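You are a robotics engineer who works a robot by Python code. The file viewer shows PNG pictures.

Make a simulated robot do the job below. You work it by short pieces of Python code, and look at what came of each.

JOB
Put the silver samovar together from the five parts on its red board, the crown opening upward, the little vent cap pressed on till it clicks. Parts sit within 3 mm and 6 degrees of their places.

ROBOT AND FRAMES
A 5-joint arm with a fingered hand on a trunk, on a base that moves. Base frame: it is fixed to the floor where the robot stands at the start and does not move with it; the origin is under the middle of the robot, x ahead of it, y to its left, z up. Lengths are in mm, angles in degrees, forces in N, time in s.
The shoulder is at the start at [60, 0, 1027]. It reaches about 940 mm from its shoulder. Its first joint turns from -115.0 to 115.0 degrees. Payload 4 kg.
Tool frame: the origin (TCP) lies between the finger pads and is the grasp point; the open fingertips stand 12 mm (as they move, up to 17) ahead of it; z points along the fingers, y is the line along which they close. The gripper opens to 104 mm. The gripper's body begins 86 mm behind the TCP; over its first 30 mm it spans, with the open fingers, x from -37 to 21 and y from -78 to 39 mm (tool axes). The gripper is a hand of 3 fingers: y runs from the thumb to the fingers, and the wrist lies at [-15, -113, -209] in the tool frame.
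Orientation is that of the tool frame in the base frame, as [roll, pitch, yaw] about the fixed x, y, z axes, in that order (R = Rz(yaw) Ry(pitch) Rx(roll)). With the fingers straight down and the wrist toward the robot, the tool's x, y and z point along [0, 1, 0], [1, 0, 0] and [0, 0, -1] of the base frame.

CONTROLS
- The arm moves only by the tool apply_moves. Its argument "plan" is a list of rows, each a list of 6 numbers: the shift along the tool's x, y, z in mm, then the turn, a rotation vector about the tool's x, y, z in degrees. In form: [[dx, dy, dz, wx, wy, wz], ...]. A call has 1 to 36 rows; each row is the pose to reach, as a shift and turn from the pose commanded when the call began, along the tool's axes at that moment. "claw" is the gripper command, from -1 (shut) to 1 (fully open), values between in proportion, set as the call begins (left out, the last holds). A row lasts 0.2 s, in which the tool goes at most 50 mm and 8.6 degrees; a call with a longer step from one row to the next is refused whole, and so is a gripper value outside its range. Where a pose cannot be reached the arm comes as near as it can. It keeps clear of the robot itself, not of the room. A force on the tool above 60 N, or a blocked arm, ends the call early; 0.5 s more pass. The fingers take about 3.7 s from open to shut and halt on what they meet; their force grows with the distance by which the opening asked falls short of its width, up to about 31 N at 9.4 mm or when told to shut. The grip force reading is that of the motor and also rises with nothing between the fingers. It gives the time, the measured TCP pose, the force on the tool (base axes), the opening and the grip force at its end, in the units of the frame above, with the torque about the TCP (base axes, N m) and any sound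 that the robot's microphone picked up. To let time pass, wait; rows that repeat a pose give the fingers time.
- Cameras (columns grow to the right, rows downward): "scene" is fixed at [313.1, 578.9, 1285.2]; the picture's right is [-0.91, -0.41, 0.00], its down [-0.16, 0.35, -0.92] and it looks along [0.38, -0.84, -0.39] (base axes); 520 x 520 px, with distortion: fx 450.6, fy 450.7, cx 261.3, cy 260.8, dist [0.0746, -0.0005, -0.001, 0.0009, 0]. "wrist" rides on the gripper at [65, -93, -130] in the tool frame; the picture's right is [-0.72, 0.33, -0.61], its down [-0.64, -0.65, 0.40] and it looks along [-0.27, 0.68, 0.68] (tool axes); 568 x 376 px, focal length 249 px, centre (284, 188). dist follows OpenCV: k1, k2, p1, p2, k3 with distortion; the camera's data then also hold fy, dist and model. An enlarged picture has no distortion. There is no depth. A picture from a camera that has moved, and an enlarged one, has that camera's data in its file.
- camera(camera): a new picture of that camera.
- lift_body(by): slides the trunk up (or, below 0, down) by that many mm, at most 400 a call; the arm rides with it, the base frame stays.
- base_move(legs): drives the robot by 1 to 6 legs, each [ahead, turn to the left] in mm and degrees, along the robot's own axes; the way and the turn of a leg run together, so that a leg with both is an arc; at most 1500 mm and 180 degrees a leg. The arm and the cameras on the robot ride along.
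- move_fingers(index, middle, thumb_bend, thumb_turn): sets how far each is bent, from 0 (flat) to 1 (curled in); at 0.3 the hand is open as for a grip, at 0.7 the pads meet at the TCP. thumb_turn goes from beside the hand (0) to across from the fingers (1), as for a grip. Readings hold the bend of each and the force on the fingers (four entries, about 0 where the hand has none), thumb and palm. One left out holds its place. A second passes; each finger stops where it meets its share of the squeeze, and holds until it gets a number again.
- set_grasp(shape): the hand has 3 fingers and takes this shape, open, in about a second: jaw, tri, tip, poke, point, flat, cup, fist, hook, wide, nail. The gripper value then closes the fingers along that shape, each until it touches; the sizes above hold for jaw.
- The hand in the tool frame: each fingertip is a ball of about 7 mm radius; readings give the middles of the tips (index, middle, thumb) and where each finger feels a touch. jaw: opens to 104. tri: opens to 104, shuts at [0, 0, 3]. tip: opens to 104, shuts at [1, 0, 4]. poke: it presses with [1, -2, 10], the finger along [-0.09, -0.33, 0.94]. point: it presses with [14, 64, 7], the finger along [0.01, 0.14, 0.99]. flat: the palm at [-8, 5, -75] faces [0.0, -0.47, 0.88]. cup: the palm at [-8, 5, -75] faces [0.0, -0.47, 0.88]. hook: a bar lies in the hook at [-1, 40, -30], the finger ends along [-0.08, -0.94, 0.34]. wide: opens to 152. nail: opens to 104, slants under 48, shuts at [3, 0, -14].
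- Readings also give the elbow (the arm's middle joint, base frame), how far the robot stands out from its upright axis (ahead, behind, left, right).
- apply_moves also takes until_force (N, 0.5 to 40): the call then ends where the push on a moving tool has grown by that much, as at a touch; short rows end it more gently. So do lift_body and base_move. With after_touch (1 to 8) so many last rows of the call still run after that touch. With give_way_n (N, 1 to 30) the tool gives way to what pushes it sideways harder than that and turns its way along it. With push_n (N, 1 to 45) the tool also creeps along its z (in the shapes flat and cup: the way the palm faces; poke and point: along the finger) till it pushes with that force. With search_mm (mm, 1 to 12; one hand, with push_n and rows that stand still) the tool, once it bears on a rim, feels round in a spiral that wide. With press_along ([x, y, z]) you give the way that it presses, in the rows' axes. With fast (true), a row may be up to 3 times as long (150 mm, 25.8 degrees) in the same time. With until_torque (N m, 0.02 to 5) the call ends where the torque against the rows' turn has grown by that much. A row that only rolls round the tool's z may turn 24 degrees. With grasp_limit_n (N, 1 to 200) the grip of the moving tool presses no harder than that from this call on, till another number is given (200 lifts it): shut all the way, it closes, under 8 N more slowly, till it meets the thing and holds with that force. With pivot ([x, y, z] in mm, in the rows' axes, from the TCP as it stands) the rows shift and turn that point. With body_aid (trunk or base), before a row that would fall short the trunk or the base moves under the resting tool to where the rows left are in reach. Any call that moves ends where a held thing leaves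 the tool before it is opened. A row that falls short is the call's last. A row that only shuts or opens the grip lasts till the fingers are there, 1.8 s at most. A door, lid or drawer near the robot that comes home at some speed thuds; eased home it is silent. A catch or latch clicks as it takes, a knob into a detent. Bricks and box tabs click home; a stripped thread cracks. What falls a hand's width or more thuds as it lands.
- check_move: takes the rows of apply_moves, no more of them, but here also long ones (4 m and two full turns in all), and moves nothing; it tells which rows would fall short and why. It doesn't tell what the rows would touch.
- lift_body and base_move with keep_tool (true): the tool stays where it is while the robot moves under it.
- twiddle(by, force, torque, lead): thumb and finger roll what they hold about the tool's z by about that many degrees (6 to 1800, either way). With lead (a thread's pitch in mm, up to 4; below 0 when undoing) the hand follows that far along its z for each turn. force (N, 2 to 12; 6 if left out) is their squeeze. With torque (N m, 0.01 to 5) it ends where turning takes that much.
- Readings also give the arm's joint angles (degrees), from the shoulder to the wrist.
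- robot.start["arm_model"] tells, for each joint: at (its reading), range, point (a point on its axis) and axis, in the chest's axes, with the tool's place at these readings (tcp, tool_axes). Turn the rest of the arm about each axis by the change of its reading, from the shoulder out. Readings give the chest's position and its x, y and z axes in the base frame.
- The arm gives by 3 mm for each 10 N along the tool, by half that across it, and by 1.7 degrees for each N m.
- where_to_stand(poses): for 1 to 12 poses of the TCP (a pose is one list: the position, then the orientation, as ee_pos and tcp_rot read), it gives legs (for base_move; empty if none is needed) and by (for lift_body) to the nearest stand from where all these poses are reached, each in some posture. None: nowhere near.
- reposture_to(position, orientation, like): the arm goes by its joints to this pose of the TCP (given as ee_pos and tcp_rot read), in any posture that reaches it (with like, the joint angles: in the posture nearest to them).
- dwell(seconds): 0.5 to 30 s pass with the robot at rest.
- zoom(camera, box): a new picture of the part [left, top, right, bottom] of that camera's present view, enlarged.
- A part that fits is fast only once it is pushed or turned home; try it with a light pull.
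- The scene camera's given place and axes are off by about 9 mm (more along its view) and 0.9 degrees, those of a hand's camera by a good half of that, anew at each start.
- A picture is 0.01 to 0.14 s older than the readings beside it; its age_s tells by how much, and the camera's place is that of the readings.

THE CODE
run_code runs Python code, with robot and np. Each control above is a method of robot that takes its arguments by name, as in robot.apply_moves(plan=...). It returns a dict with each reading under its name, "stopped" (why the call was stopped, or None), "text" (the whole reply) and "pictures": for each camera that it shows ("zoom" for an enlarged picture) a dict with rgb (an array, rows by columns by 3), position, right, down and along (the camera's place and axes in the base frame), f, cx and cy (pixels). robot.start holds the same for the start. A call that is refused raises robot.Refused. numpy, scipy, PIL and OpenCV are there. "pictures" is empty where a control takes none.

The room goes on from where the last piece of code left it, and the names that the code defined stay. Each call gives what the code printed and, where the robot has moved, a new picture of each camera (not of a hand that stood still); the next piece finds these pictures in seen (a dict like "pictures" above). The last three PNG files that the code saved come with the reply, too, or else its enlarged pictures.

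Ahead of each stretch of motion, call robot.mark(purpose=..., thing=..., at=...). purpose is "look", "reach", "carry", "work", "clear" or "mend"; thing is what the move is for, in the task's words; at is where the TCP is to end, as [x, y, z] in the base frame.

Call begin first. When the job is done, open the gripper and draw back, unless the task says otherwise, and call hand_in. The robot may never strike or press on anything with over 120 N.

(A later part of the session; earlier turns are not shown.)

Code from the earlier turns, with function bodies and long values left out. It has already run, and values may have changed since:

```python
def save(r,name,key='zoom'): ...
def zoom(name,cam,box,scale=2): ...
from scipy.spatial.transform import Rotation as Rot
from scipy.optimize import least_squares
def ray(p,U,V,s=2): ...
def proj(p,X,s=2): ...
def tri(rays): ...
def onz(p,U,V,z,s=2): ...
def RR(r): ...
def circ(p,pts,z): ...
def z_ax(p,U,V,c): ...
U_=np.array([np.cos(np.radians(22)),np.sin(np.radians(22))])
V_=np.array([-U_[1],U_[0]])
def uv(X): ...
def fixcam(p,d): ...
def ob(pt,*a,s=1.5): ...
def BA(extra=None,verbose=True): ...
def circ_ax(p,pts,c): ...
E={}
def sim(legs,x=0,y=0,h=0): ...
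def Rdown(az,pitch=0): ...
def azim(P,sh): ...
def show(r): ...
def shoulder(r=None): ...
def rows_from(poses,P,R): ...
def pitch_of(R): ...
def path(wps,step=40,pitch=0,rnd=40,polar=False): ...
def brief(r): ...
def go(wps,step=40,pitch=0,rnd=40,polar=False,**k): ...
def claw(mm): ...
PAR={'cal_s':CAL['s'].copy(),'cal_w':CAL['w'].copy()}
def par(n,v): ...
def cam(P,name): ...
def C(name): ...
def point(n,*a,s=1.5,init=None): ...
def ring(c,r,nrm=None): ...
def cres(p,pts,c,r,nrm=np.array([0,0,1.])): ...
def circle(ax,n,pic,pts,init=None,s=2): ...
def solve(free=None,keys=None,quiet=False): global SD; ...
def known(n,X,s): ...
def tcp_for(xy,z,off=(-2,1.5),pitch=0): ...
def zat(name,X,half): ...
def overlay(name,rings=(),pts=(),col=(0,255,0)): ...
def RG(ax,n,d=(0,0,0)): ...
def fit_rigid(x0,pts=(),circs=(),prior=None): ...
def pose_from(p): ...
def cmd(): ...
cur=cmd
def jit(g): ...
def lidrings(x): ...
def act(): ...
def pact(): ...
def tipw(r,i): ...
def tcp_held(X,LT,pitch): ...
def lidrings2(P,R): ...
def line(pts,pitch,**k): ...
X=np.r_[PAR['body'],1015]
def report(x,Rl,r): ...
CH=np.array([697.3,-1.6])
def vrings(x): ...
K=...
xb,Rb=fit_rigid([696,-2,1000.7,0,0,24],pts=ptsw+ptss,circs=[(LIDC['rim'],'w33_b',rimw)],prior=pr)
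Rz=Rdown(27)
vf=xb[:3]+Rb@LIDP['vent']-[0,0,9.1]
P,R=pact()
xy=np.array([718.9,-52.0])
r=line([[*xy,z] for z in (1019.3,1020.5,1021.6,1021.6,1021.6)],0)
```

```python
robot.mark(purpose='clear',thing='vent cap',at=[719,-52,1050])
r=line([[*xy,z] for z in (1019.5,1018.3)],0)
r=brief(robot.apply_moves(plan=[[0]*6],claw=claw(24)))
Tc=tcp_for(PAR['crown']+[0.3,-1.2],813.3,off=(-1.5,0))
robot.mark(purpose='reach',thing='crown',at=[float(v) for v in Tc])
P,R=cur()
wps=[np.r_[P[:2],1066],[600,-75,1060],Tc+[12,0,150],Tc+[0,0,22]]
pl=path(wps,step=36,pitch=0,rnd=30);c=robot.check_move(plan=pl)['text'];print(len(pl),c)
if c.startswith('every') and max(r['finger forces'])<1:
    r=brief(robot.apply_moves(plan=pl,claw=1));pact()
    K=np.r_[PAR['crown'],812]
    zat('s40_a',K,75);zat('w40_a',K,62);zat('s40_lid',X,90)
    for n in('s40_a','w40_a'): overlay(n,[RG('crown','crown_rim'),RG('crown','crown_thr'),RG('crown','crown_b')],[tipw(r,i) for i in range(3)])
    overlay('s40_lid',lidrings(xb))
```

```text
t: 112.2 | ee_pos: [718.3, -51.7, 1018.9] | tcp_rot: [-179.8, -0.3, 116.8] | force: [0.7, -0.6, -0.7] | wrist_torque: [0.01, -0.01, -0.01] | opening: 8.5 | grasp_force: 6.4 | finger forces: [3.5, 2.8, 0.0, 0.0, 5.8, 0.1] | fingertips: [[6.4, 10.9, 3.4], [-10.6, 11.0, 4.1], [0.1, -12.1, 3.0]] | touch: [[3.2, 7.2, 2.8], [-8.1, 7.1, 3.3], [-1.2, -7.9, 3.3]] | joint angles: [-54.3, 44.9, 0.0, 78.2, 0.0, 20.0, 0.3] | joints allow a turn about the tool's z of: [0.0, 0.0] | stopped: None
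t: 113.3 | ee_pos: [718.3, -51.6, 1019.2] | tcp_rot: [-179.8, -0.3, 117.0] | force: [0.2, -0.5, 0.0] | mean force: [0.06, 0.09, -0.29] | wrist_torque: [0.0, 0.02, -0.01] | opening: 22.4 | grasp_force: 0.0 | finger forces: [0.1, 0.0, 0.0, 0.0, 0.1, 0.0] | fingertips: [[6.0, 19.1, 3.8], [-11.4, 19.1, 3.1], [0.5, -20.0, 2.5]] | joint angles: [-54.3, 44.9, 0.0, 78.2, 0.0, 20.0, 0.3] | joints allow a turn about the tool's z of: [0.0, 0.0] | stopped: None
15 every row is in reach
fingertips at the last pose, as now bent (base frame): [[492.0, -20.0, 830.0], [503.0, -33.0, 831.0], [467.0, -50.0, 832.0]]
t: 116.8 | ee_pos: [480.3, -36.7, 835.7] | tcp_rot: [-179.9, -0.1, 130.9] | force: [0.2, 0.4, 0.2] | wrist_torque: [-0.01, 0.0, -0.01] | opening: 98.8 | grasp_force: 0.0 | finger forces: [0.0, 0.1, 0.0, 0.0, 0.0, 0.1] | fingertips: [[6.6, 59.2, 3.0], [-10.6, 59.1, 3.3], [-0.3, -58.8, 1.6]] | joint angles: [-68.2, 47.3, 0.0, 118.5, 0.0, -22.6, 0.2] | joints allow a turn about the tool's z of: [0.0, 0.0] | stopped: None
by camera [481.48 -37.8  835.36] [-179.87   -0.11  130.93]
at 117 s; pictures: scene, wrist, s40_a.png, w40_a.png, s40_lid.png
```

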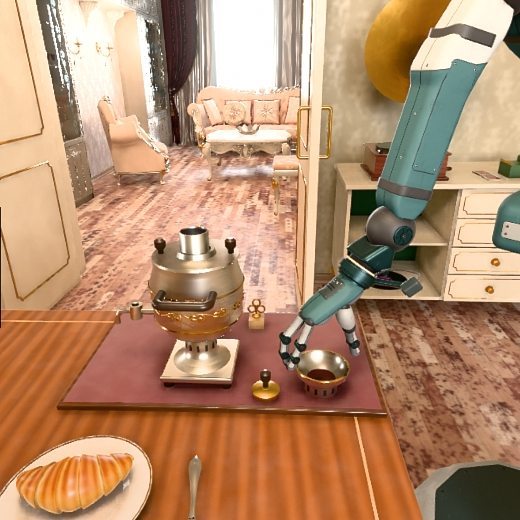

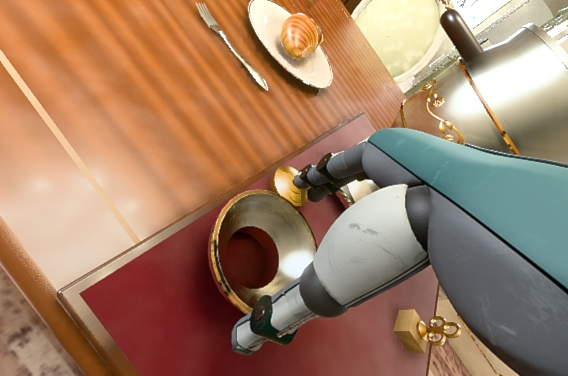

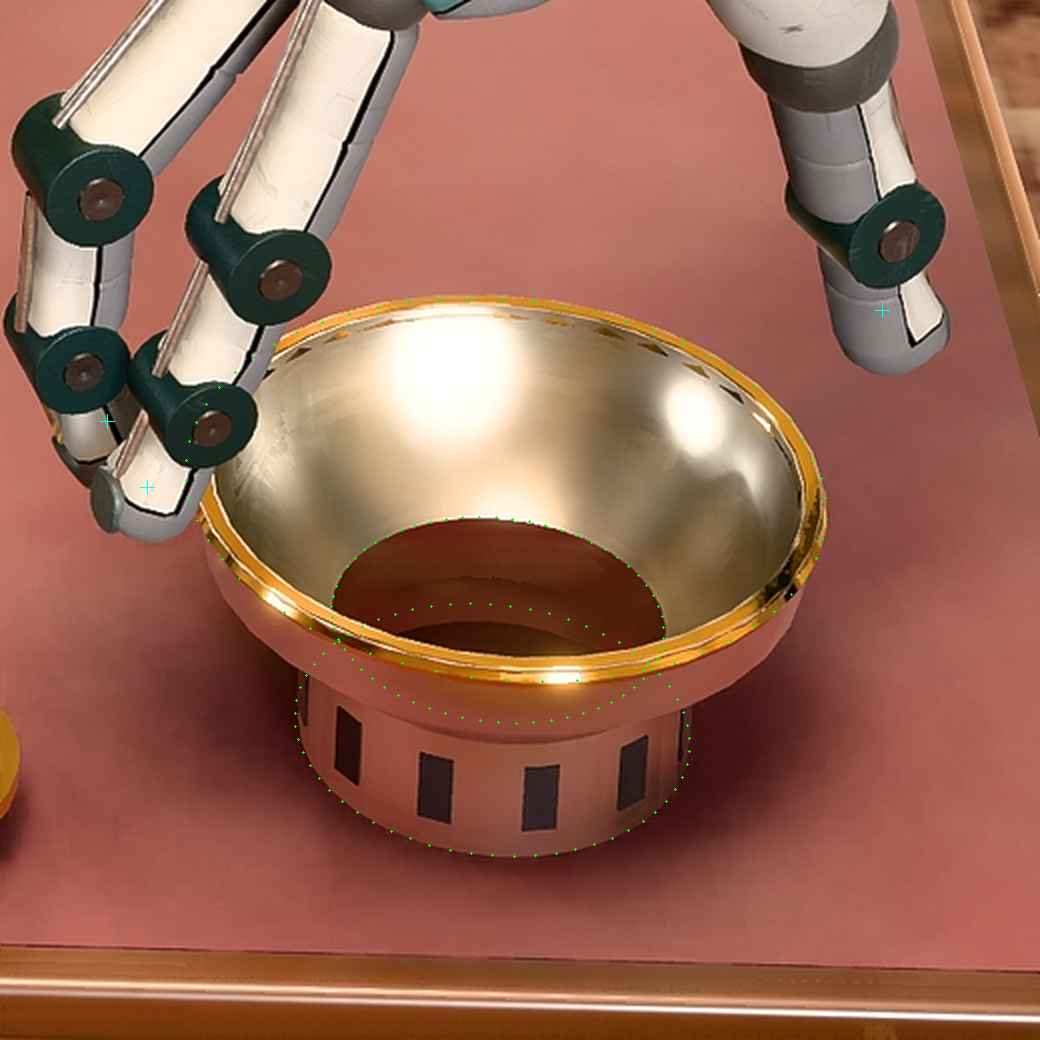

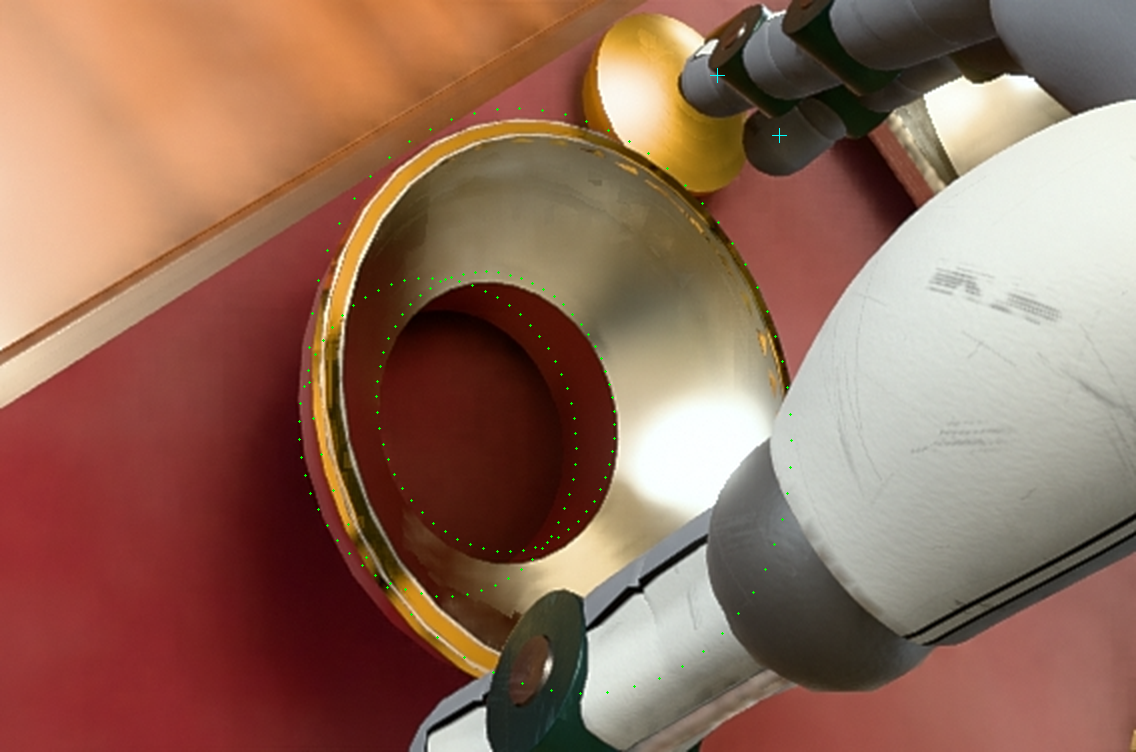

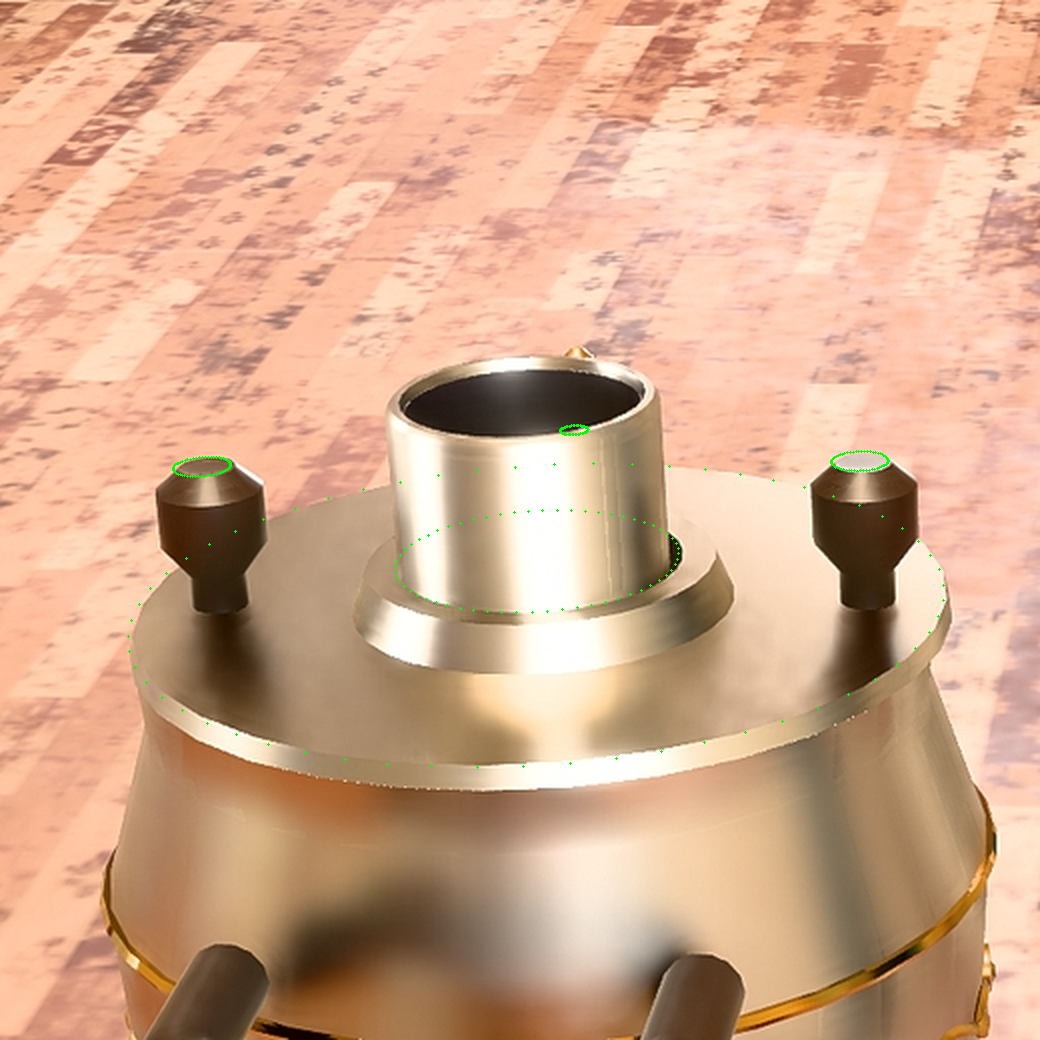

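```python
CR={'thr':(19.8,24.4),'rim':(44.3,46.4),'b':(0,29.3)}
xc_,Rc=fit_rigid([482,-38,772,0,0,0],circs=[(CR['thr'],'s_crown',[(302,570),(330,520),(400,482),(490,469),(600,487),(675,540),(699,600)]),(CR['b'],*E['crownb']),
 (CR['thr'],'w40_a',[(380,400),(392,340),(430,298),(490,281),(560,305),(605,365),(619,435),(605,500),(565,548),(505,563),(440,540),(395,475)])],prior=np.array([99,99,99,.01,.01,.01]))
P,R=act();d=R.T@(xc_[:3]-P);print(d)
P,R=cur()
T=P+R@[d[0]+1.3,d[1]-0.0,0];T[2]=812.5
r=go([T],step=10,until_force=4);pact()
r=brief(robot.apply_moves(plan=[[0]*6],claw=-1,grasp_limit_n=12));pact()
zat('s41_a',K,75);zat('w41_a',K,62)
def crings(x):
    n=Rot.from_rotvec(np.radians([x[3],x[4],0])).as_matrix()[:,2]
    return [(x[:3]+z*n,rad,n) for z,rad in CR.values()]
for n in('s41_a','w41_a'): overlay(n,crings(xc_),[tipw(r,i) for i in range(3)])
```

```text
fit [482.89 -38.63 771.13  -0.     0.     0.  ] +- [0.12 0.17 0.19 0.01 0.01 0.01] rms 1.171402517685097
[-1.67  0.67 64.23]
t: 118.4 | ee_pos: [481.4, -37.6, 811.7] | tcp_rot: [-179.9, 0.1, 130.8] | force: [-0.5, 0.7, -0.1] | wrist_torque: [0.01, -0.01, -0.02] | opening: 98.8 | grasp_force: 0.0 | finger forces: [0.0, 0.0, 0.1, 0.0, 0.0, 0.0] | fingertips: [[6.6, 59.2, 3.0], [-10.6, 59.1, 3.3], [-0.3, -58.8, 1.6]] | joint angles: [-68.1, 51.2, 0.0, 116.6, 0.0, -24.8, 0.1] | joints allow a turn about the tool's z of: [0.0, 0.0] | stopped: None
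by camera [482.77 -36.9  810.59] [-179.81   -0.    130.81]
t: 119.9 | ee_pos: [481.3, -37.8, 811.7] | tcp_rot: [-179.8, 0.1, 130.8] | force: [-0.6, 0.0, 0.4] | mean force: [0.05, 0.08, -0.06] | wrist_torque: [-0.02, -0.01, -0.04] | opening: 84.6 | grasp_force: 11.8 | finger forces: [8.5, 3.8, 0.0, 0.0, 12.7, 0.0] | fingertips: [[6.1, 48.8, 4.1], [-11.5, 48.6, 3.9], [0.6, -49.3, 2.7]] | touch: [[7.1, 45.6, -6.4], [-9.3, 44.2, 2.1], [0.4, -45.4, -5.5]] | joint angles: [-68.1, 51.2, 0.0, 116.6, 0.0, -24.7, 0.1] | joints allow a turn about the tool's z of: [0.0, 0.0] | stopped: None
by camera [482.6  -36.96 810.63] [-179.77    0.    130.81]
at 120 s; pictures: scene, wrist, s41_a.png, w41_a.png
```

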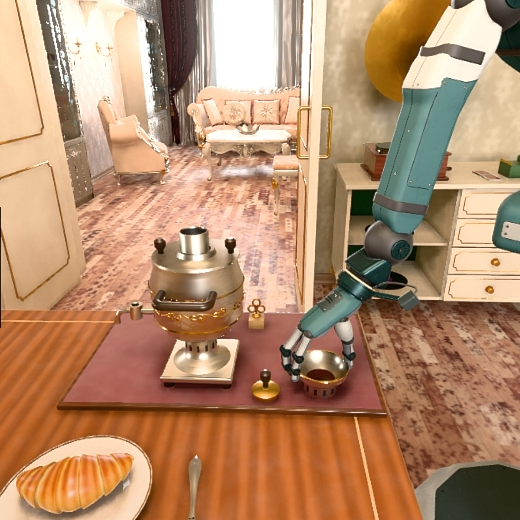

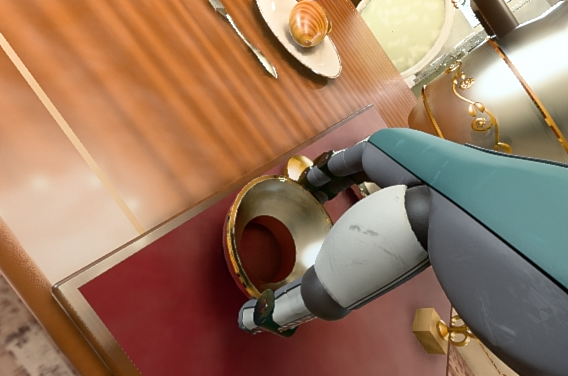

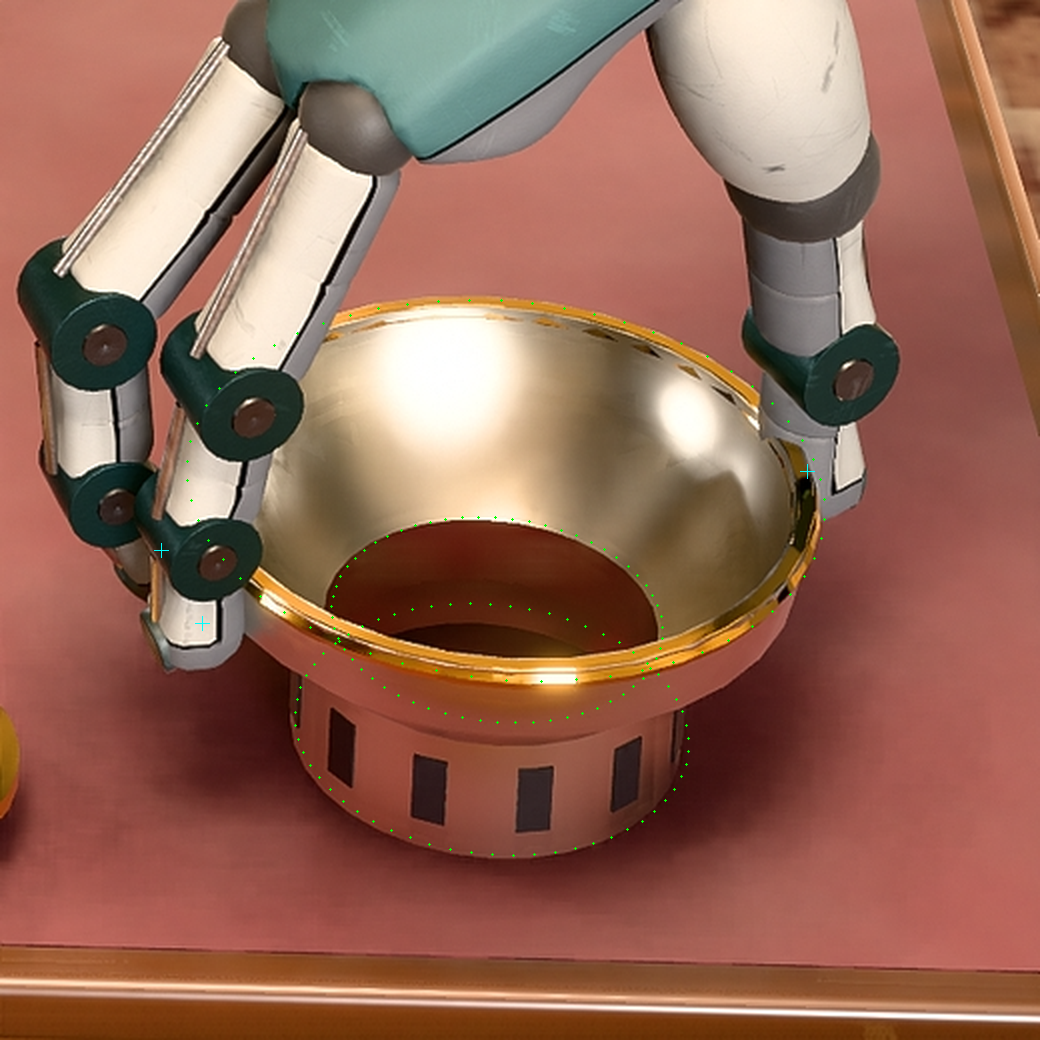

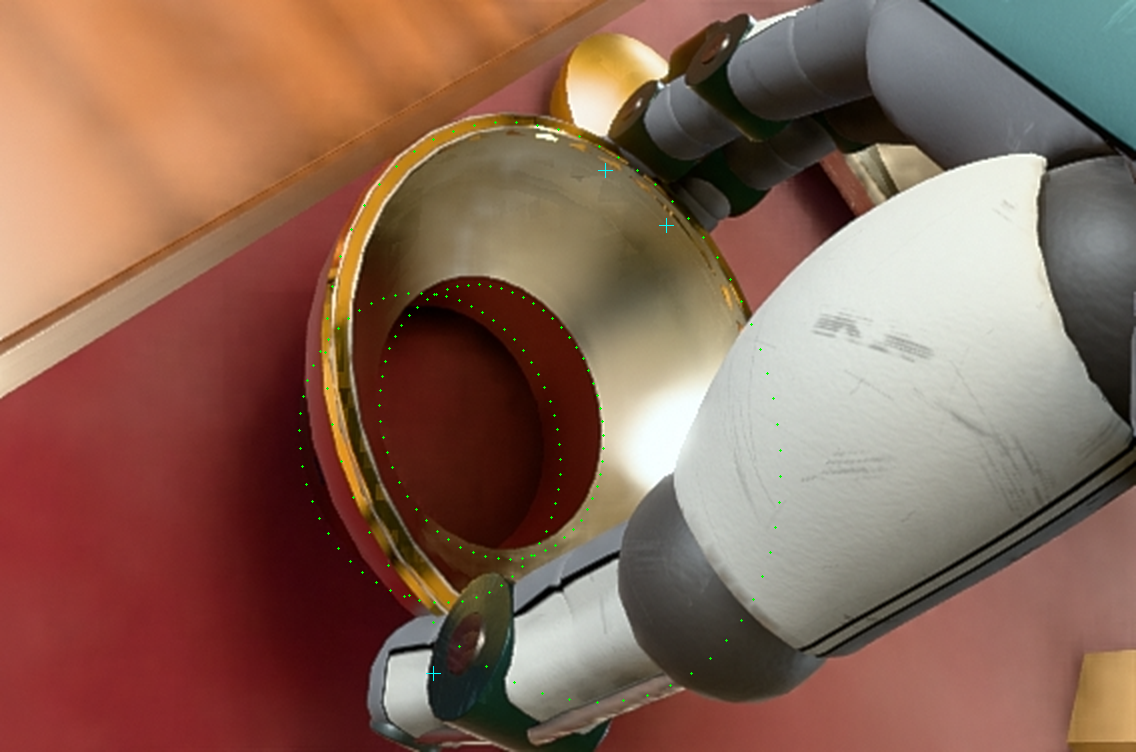

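```python
Tcp=tcp_for(CH,1049.5,off=(-1.6,0.8))
robot.mark(purpose='carry',thing='crown',at=[float(v) for v in Tcp])
P,R=cur();o0=r['opening']
r=go([P+[0,0,18]],step=10)
if r['stopped'] is None and abs(r['opening']-o0)<1 and r['finger forces'][4]>8:
    P,R=cur()
    wps=[np.r_[P[:2]+[15,3],1100],np.r_[Tcp[:2],1100],np.r_[Tcp[:2],1086]]
    pl=path(wps,step=30,rnd=55);c=robot.check_move(plan=pl)['text'];print(len(pl),c)
    if c.startswith('every'):
        r=brief(robot.apply_moves(plan=pl))
P,R=pact();A42=(P,R)
K=P+[0,0,-25]
zat('s42_a',K,62);zat('w42_a',K,48)
xk=np.r_[P+R@[-1.6,0.8,40.3],0,0,0]
for n in('s42_a','w42_a'): overlay(n,crings(xk)+[(np.r_[CH,1038.3],20.6)])
```

```text
t: 121.3 | ee_pos: [482.3, -37.1, 831.5] | tcp_rot: [-179.9, -0.1, 130.9] | force: [-0.8, 1.0, -0.8] | wrist_torque: [0.01, 0.0, -0.01] | opening: 83.8 | grasp_force: 12.3 | finger forces: [8.6, 3.7, 0.1, 0.0, 12.7, 0.1] | fingertips: [[6.1, 48.8, 4.1], [-11.5, 48.6, 3.9], [0.6, -49.3, 2.7]] | touch: [[6.9, 44.8, -6.1], [-8.9, 44.0, 2.8], [0.5, -45.3, -6.6]] | joint angles: [-68.2, 48.0, 0.0, 118.1, 0.0, -22.9, 0.2] | joints allow a turn about the tool's z of: [0.0, 0.0] | stopped: None
18 every row is in reach
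fingertips at the last pose, as now bent (base frame): [[734.0, 30.0, 1082.0], [742.0, 15.0, 1082.0], [654.0, -26.0, 1083.0]]
t: 125.2 | ee_pos: [694.8, -1.1, 1085.2] | tcp_rot: [-180.0, 0.0, 121.9] | force: [0.1, -0.5, -1.4] | wrist_torque: [-0.02, -0.01, 0.02] | opening: 82.4 | grasp_force: 12.1 | finger forces: [8.6, 3.7, 0.0, 0.0, 12.7, 0.0] | fingertips: [[6.1, 48.8, 4.1], [-11.5, 48.6, 3.9], [0.6, -49.3, 2.7]] | touch: [[7.7, 45.4, -6.4], [-9.5, 43.7, 2.8], [-0.7, -45.2, -6.5]] | joint angles: [-58.9, 41.1, 0.0, 73.4, 0.0, 28.5, 0.0] | joints allow a turn about the tool's z of: [0.0, 0.0] | stopped: None
by camera [ 693.69   -0.31 1086.48] [-179.91    0.02  121.76]
at 125 s; pictures: scene, wrist, s42_a.png, w42_a.png
```

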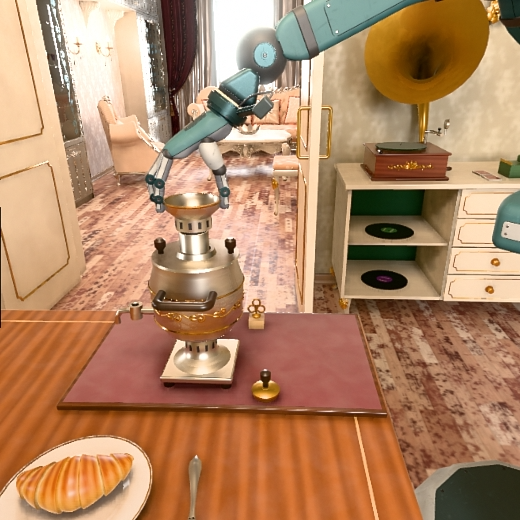

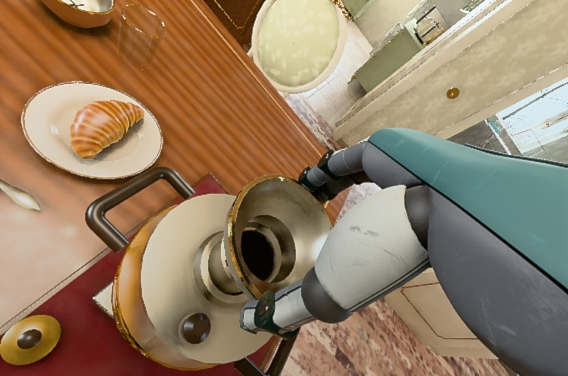

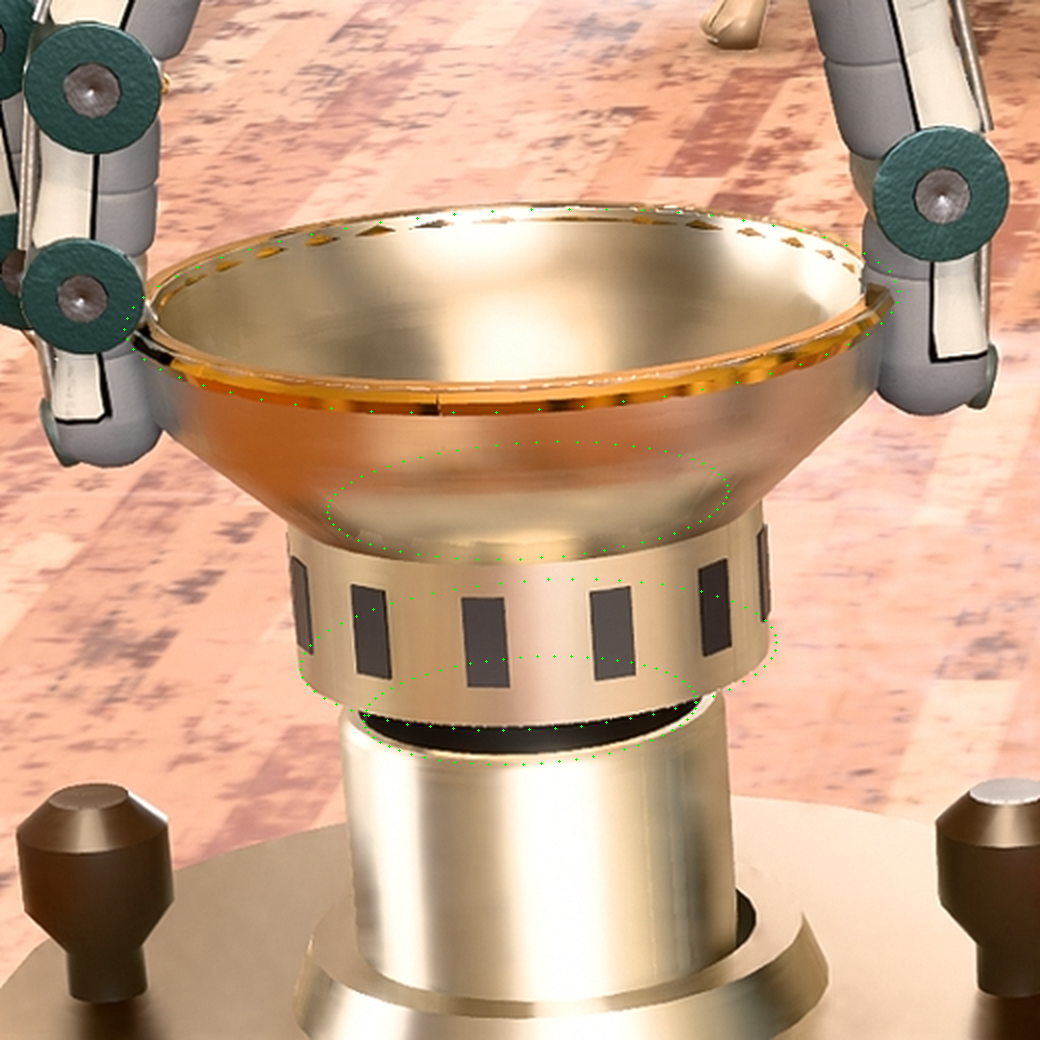

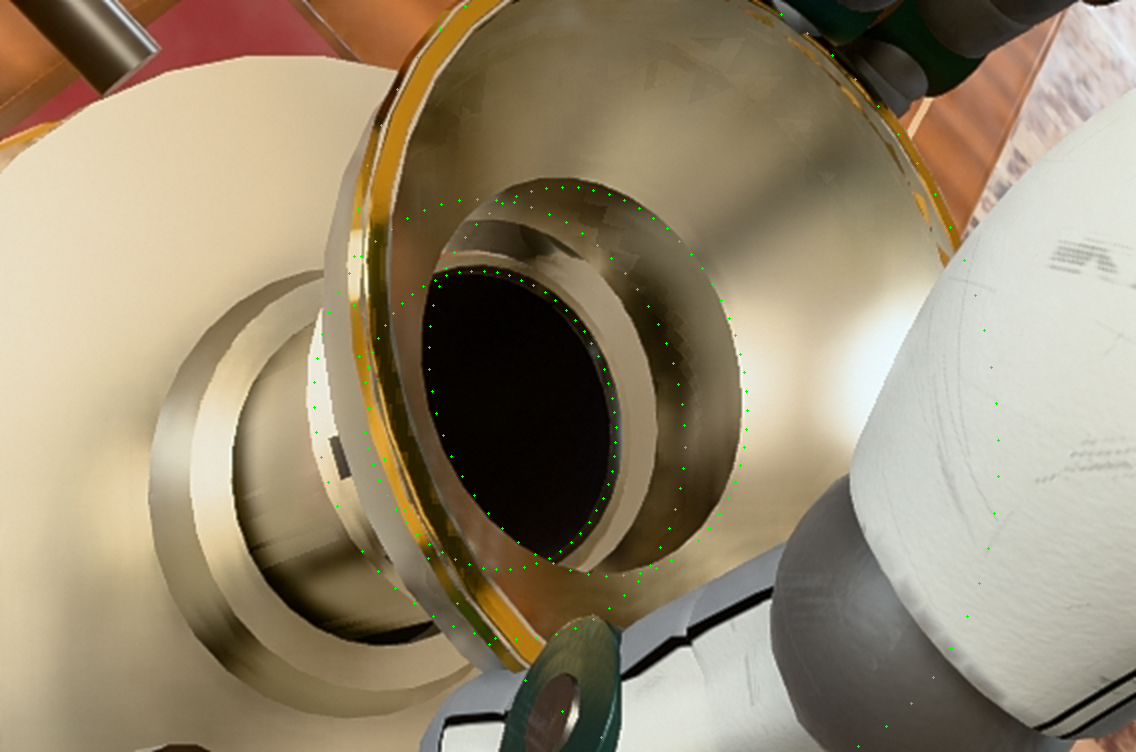

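```python
xk,Rk=fit_rigid(xk,circs=[(CR['b'],'s42_a',[(301,676),(335,702),(420,721),(520,726),(620,719),(710,698),(768,658)]),
 (CR['rim'],'s42_a',[(200,378),(330,402),(520,405),(700,386),(830,347),(893,300),(700,210),(520,207),(330,230),(200,267)]),
 (CR['thr'],'w42_a',[(422,350),(435,268),(480,205),(555,177),(640,205),(712,290),(742,400),(722,500),(670,557),(605,573),(525,548),(450,460)])],prior=np.array([99,99,99,3,3,.01]))
xch,_=fit_rigid([697,-1,1038.3,0,0,0],circs=[((0,20.6),'w42_a',[(440,270),(480,264),(530,276),(580,315),(612,375),(621,440),(610,500),(585,545),(560,563)]),((0,20.6),'s_body',[(348,172),(400,140),(490,128),(570,137),(602,160)])],prior=np.array([99,99,99,.01,.01,.01]))
Rz=Rdown(31.8);print('offset',Rz.T@(xch[:3]+[0,0,2]-xk[:3]),'tilt',np.degrees(Rz.T@Rk[:,2]),cur()[0])
```

```text
fit [ 693.97   -0.12 1047.05    0.12    0.36    0.  ] +- [0.16 0.13 0.1  0.16 0.16 0.01] rms 0.905807820799893
fit [ 698.69   -1.96 1037.88    0.      0.      0.  ] +- [0.28 0.27 0.29 0.01 0.01 0.01] rms 2.0700054839784245
offset [-4.05  3.04  7.17] tilt [ -0.29   0.25 -57.29] [ 695.53   -0.6  1086.06]
at 125 s; pictures: scene, wrist
```

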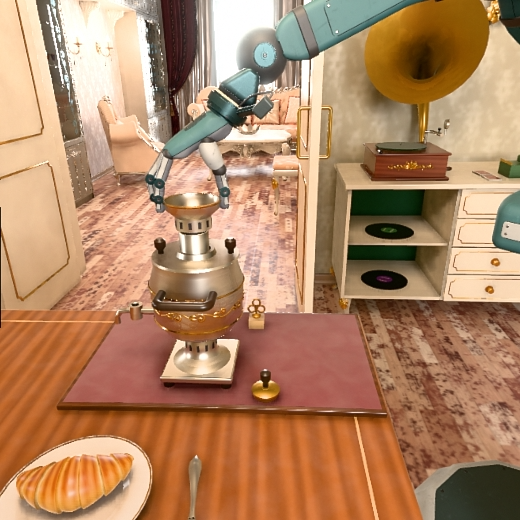

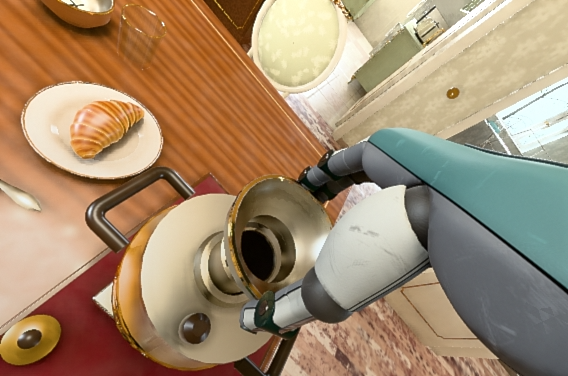

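```python
def sil(p,q,c,n,rad):
    out=[]
    for u,v in q:
        o,d=ray(p,u,v);m=np.cross(d,n);m/=np.linalg.norm(m);out.append((abs((c-o)@m)-rad)*2*p['f']/np.linalg.norm(c-o))
    return np.array(out)
def shifted(name,j):
    p=dict(C(name));p['position']=p['position']+j;return p
def f(x):
    j=x[:3];c=x[3:6];n=Rot.from_rotvec(np.radians([x[6],x[7],0])).as_matrix()[:,2];ch=x[8:11];w=shifted('w42_a',j);s=C('s42_a');up=np.array([0,0,1.])
    return np.concatenate([j/0.9,x[6:8]/2,(ch-[697.3,-1.6,1038.3])/1,[(x[11]-24)/.5,(x[12]-29)/.5,(x[13]-20.6)/.3],
     cres(s,[(335,702),(420,721),(520,726),(620,719),(710,698)],c,x[12],n)/2,sil(s,[(288,545),(300,660),(762,505),(770,640)],c,n,x[12])/2,
     cres(s,[(200,378),(330,402),(520,405),(700,386),(830,347),(893,300),(700,210),(520,207),(330,230),(200,267)],c+44.3*n,46.4,n)/4,
     cres(w,[(422,350),(435,268),(480,205),(555,177),(640,205),(712,290),(742,400),(722,500),(670,557),(605,573),(525,548),(450,460)],c+19.8*n,24.4,n)/2,
     cres(w,[(440,270),(480,264),(530,276),(580,315),(612,375),(621,440),(610,500),(585,545),(560,563)],ch,x[13])/2,
     cres(C('s35_a'),[(47,895),(90,850),(200,805),(330,779),(460,772),(580,781),(690,812),(742,855)],ch,x[13])/4,
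     sil(s,[(342,760),(356,940),(727,740),(738,930)],ch,up,x[11])/2])
s_=least_squares(f,np.r_[0,0,0,695,-1,1046.5,0,0,697.3,-1.6,1038.3,24,29,20.6]);x=s_.x;print(x,np.sqrt(np.mean(s_.fun**2)))
off=Rz.T@(x[8:11]+[0,0,2]-x[3:6]);print('offset',off)
overlay('s42_a',crings(np.r_[x[3:8],0])+[(x[8:11],x[13]),(x[8:11],x[11])])
```

```text
[   0.73    0.65   -1.55  693.94    0.81 1046.85    0.6     0.27  696.99   -1.11 1037.77   23.9    28.82   21.43] 1.1315063246569945
offset [-3.24  1.58  7.09]
at 125 s; pictures: s42_a.png
```

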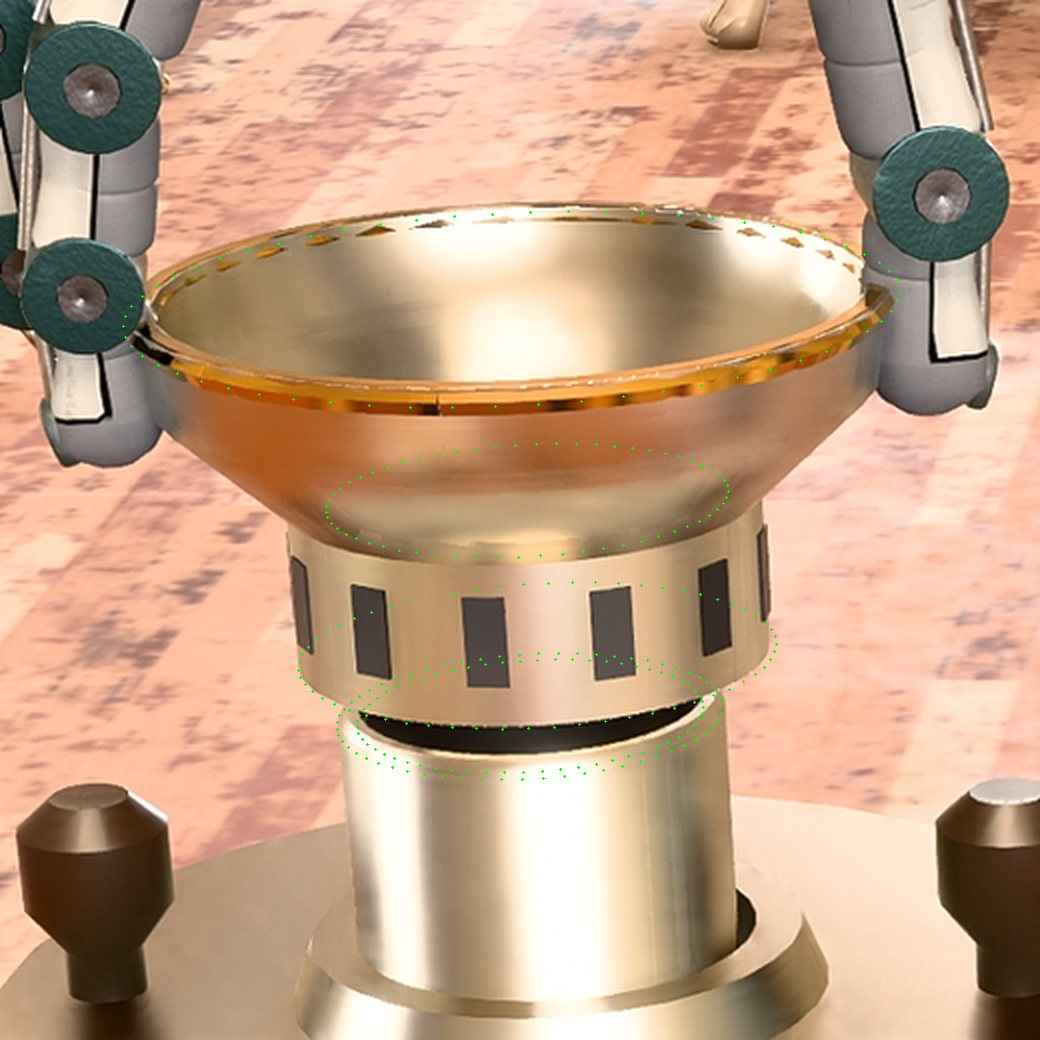

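```python
P,R=cur();xy=(P+Rz@[-2.7,1.2,0])[:2]
zs=[1084.5,1083,1081.5,1080,1078.7,1077.4,1076,1074.5,1072.5,1070,1067,1063.5,1060,1057,1054.5,1052.5,1051,1049.8,1048.8,1048]
r=line([[*xy,z] for z in zs],0,until_force=3);P,R=pact()
K=np.r_[CH,1035]
zat('s43_a',K,70);zat('w43_a',K,52)
for n in('s43_a','w43_a'): overlay(n,crings(np.r_[CH,1008.9,0,0,0]))
```

```text
t: 129.6 | ee_pos: [696.8, -1.9, 1048.4] | tcp_rot: [179.9, 0.1, 121.7] | force: [0.0, 0.9, -1.2] | wrist_torque: [0.02, 0.01, 0.01] | opening: 82.3 | grasp_force: 12.0 | finger forces: [8.3, 4.0, 0.0, 0.1, 12.3, 0.0] | fingertips: [[6.1, 48.8, 4.1], [-11.5, 48.6, 3.9], [0.6, -49.3, 2.7]] | touch: [[7.0, 44.9, -6.6], [-9.6, 43.3, 2.6], [0.5, -44.7, -6.7]] | joint angles: [-58.8, 43.7, 0.0, 75.2, 0.0, 24.0, -0.2] | joints allow a turn about the tool's z of: [0.0, 0.0] | stopped: None
by camera [ 696.71   -1.38 1047.5 ] [179.82   0.1  121.79]
at 130 s; pictures: scene, wrist, s43_a.png, w43_a.png
```

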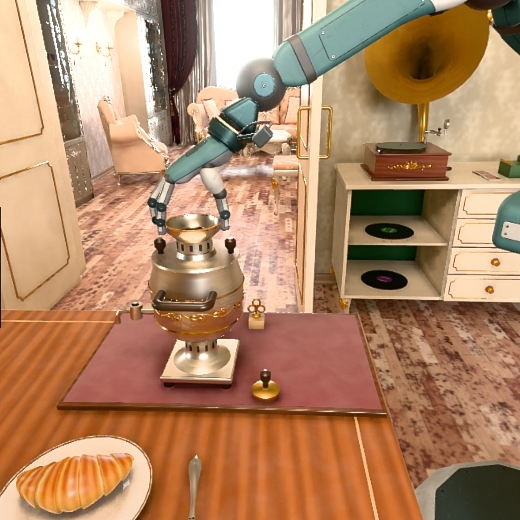

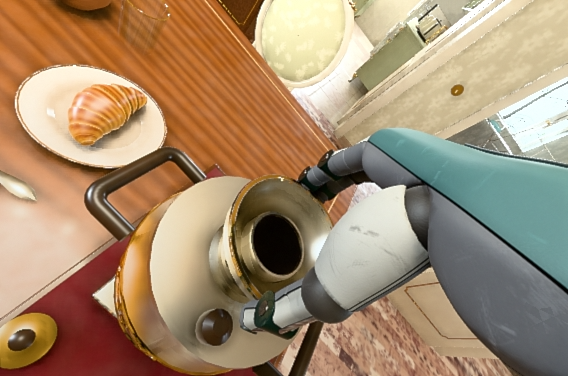

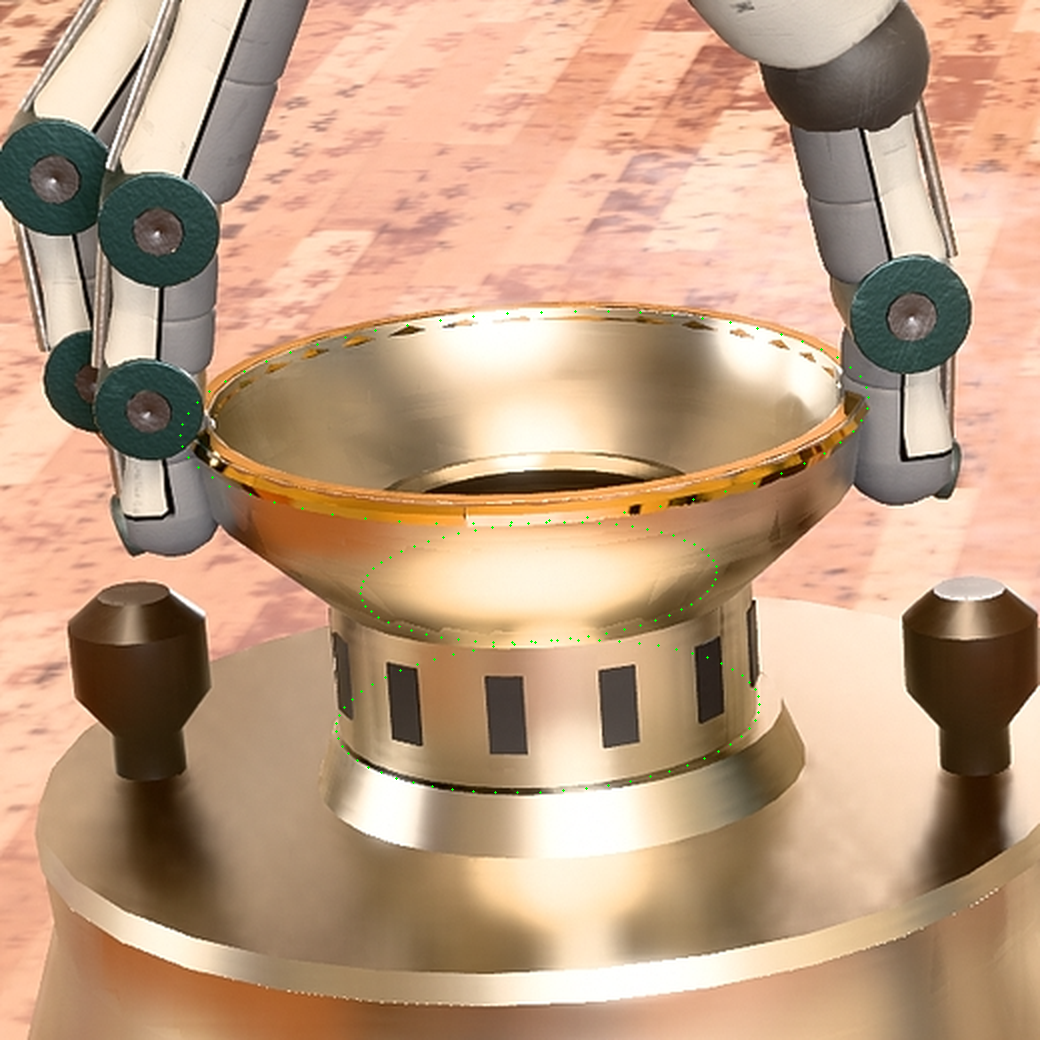

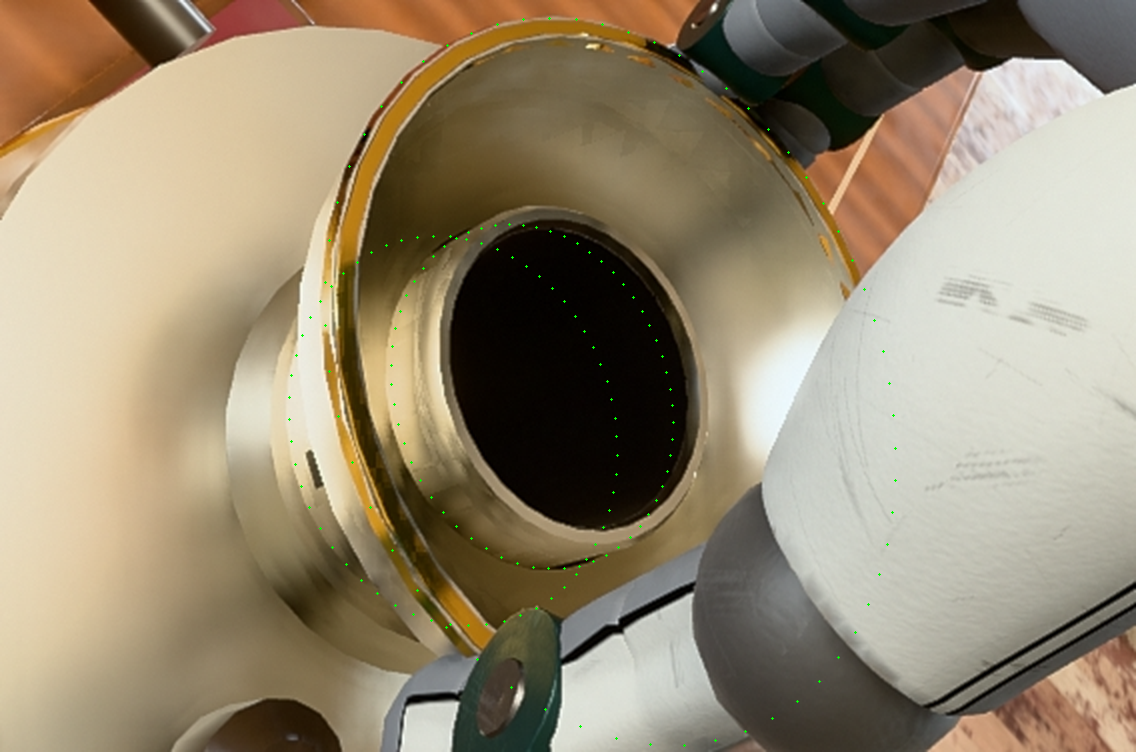

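```python
P,R=cur()
r=line([P+Rz@d for d in ([0,-0.7,0.4],[0,-1.1,1.0],[0,-1.1,1.6],[0,-1.1,2.2])],0,until_force=2.5)
robot.mark(purpose='clear',thing='crown',at=[697,-2,1085])
r=brief(robot.apply_moves(plan=[[0]*6],claw=1))
Tk=tcp_for(PAR['cap']+[0.6,-1.2],814.5,off=(-2,1.2))
P,R=cur()
if max(r['finger forces'])<1:
    r=go([np.r_[P[:2],1082]],step=20)
    robot.mark(purpose='reach',thing='chimney cap',at=[float(v) for v in Tk])
    wps=[[560,12,1092],Tk+[-4,-3,120],Tk+[0,0,28]]
    pl=path(wps,step=32,rnd=50);c=robot.check_move(plan=pl)['text'];print(len(pl),c)
    print('samovar axis in tool at grasp',Rdown(azim(Tk,shoulder())).T@(np.r_[CH,0]-Tk),[Rdown(azim(Tk,shoulder())).T@(np.r_[CH+a*U_+b_*V_,0]-Tk) for a,b_ in((-36,80),(-36,112),(36,112))])
zat('s44_a',K,70);overlay('s44_a',crings(np.r_[CH,1008.9,0,0,0]))
print('handle',[tri([ray(C('s_body'),*a),ray(C('w1_body'),*b_)]) for a,b_ in (((635,905),(262,360)),((115,895),(308,95)),((670,785),(435,480)))])
```

```text
t: 130.9 | ee_pos: [696.8, -3.5, 1047.9] | tcp_rot: [179.9, 0.1, 121.7] | force: [-0.1, 0.6, 0.4] | wrist_torque: [-0.02, 0.02, 0.01] | opening: 82.1 | grasp_force: 11.6 | finger forces: [7.9, 4.1, 0.0, 0.0, 12.1, 0.0] | fingertips: [[7.1, 48.7, 4.4], [-9.7, 47.9, 3.7], [0.6, -49.3, 2.7]] | touch: [[7.1, 44.7, -5.5], [-8.8, 43.0, 3.2], [0.6, -44.9, -6.7]] | joint angles: [-58.7, 43.7, 0.0, 75.2, 0.0, 24.0, -0.2] | joints allow a turn about the tool's z of: [0.0, 0.0] | stopped in row 4: the force on the tool changed by as much as was asked; the commanded pose now lies on the row's line, as far along as the tool got | stopped: stopped in row 4: the force on the tool changed by as much as was asked; the commanded pose now lies on the row's line, as far along as the tool got
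t: 132.5 | ee_pos: [696.8, -3.4, 1047.7] | tcp_rot: [179.9, 0.1, 121.7] | force: [0.2, 0.4, -1.0] | mean force: [-0.02, 0.02, 0.48] | wrist_torque: [0.02, 0.02, -0.01] | opening: 95.9 | grasp_force: 0.1 | finger forces: [0.0, 0.1, 0.0, 0.0, 0.0, 0.0] | fingertips: [[6.6, 58.3, 3.4], [-10.9, 59.5, 4.1], [-0.2, -60.3, 1.4]] | joint angles: [-58.7, 43.7, 0.0, 75.3, 0.0, 23.9, -0.2] | joints allow a turn about the tool's z of: [0.0, 0.0] | stopped: None
t: 136.5 | ee_pos: [695.5, -3.4, 1082.0] | tcp_rot: [179.9, 0.1, 121.7] | force: [-0.2, -0.1, 1.1] | wrist_torque: [-0.02, -0.01, 0.0] | opening: 95.9 | grasp_force: 0.0 | finger forces: [0.0, 0.0, 0.1, 0.0, 0.1, 0.0] | fingertips: [[6.6, 58.3, 3.4], [-10.9, 59.5, 4.1], [-0.2, -60.3, 1.4]] | joint angles: [-58.7, 41.2, 0.0, 73.8, 0.0, 27.9, -0.2] | joints allow a turn about the tool's z of: [0.0, 0.0] | stopped: None
14 every row is in reach
fingertips at the last pose, as now bent (base frame): [[600.0, 63.0, 839.0], [611.0, 50.0, 838.0], [513.0, -18.0, 842.0]]
samovar axis in tool at grasp [-106.48   90.84  814.5 ] [array([-19.21,  81.83, 814.5 ]), array([ 11.16,  91.89, 814.5 ]), array([-11.48, 160.24, 814.5 ])]
handle [(array([618.36,  90.57, 964.74]), [1.0958723951179083, 1.0958723951180236]), (array([690.34, 117.79, 962.72]), [0.6097874520267924, 0.6097874520268209]), (array([633.18,  53.86, 963.13]), [0.04126939485475942, 0.041269394854943596])]
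at 138 s; pictures: scene, wrist, s44_a.png
```

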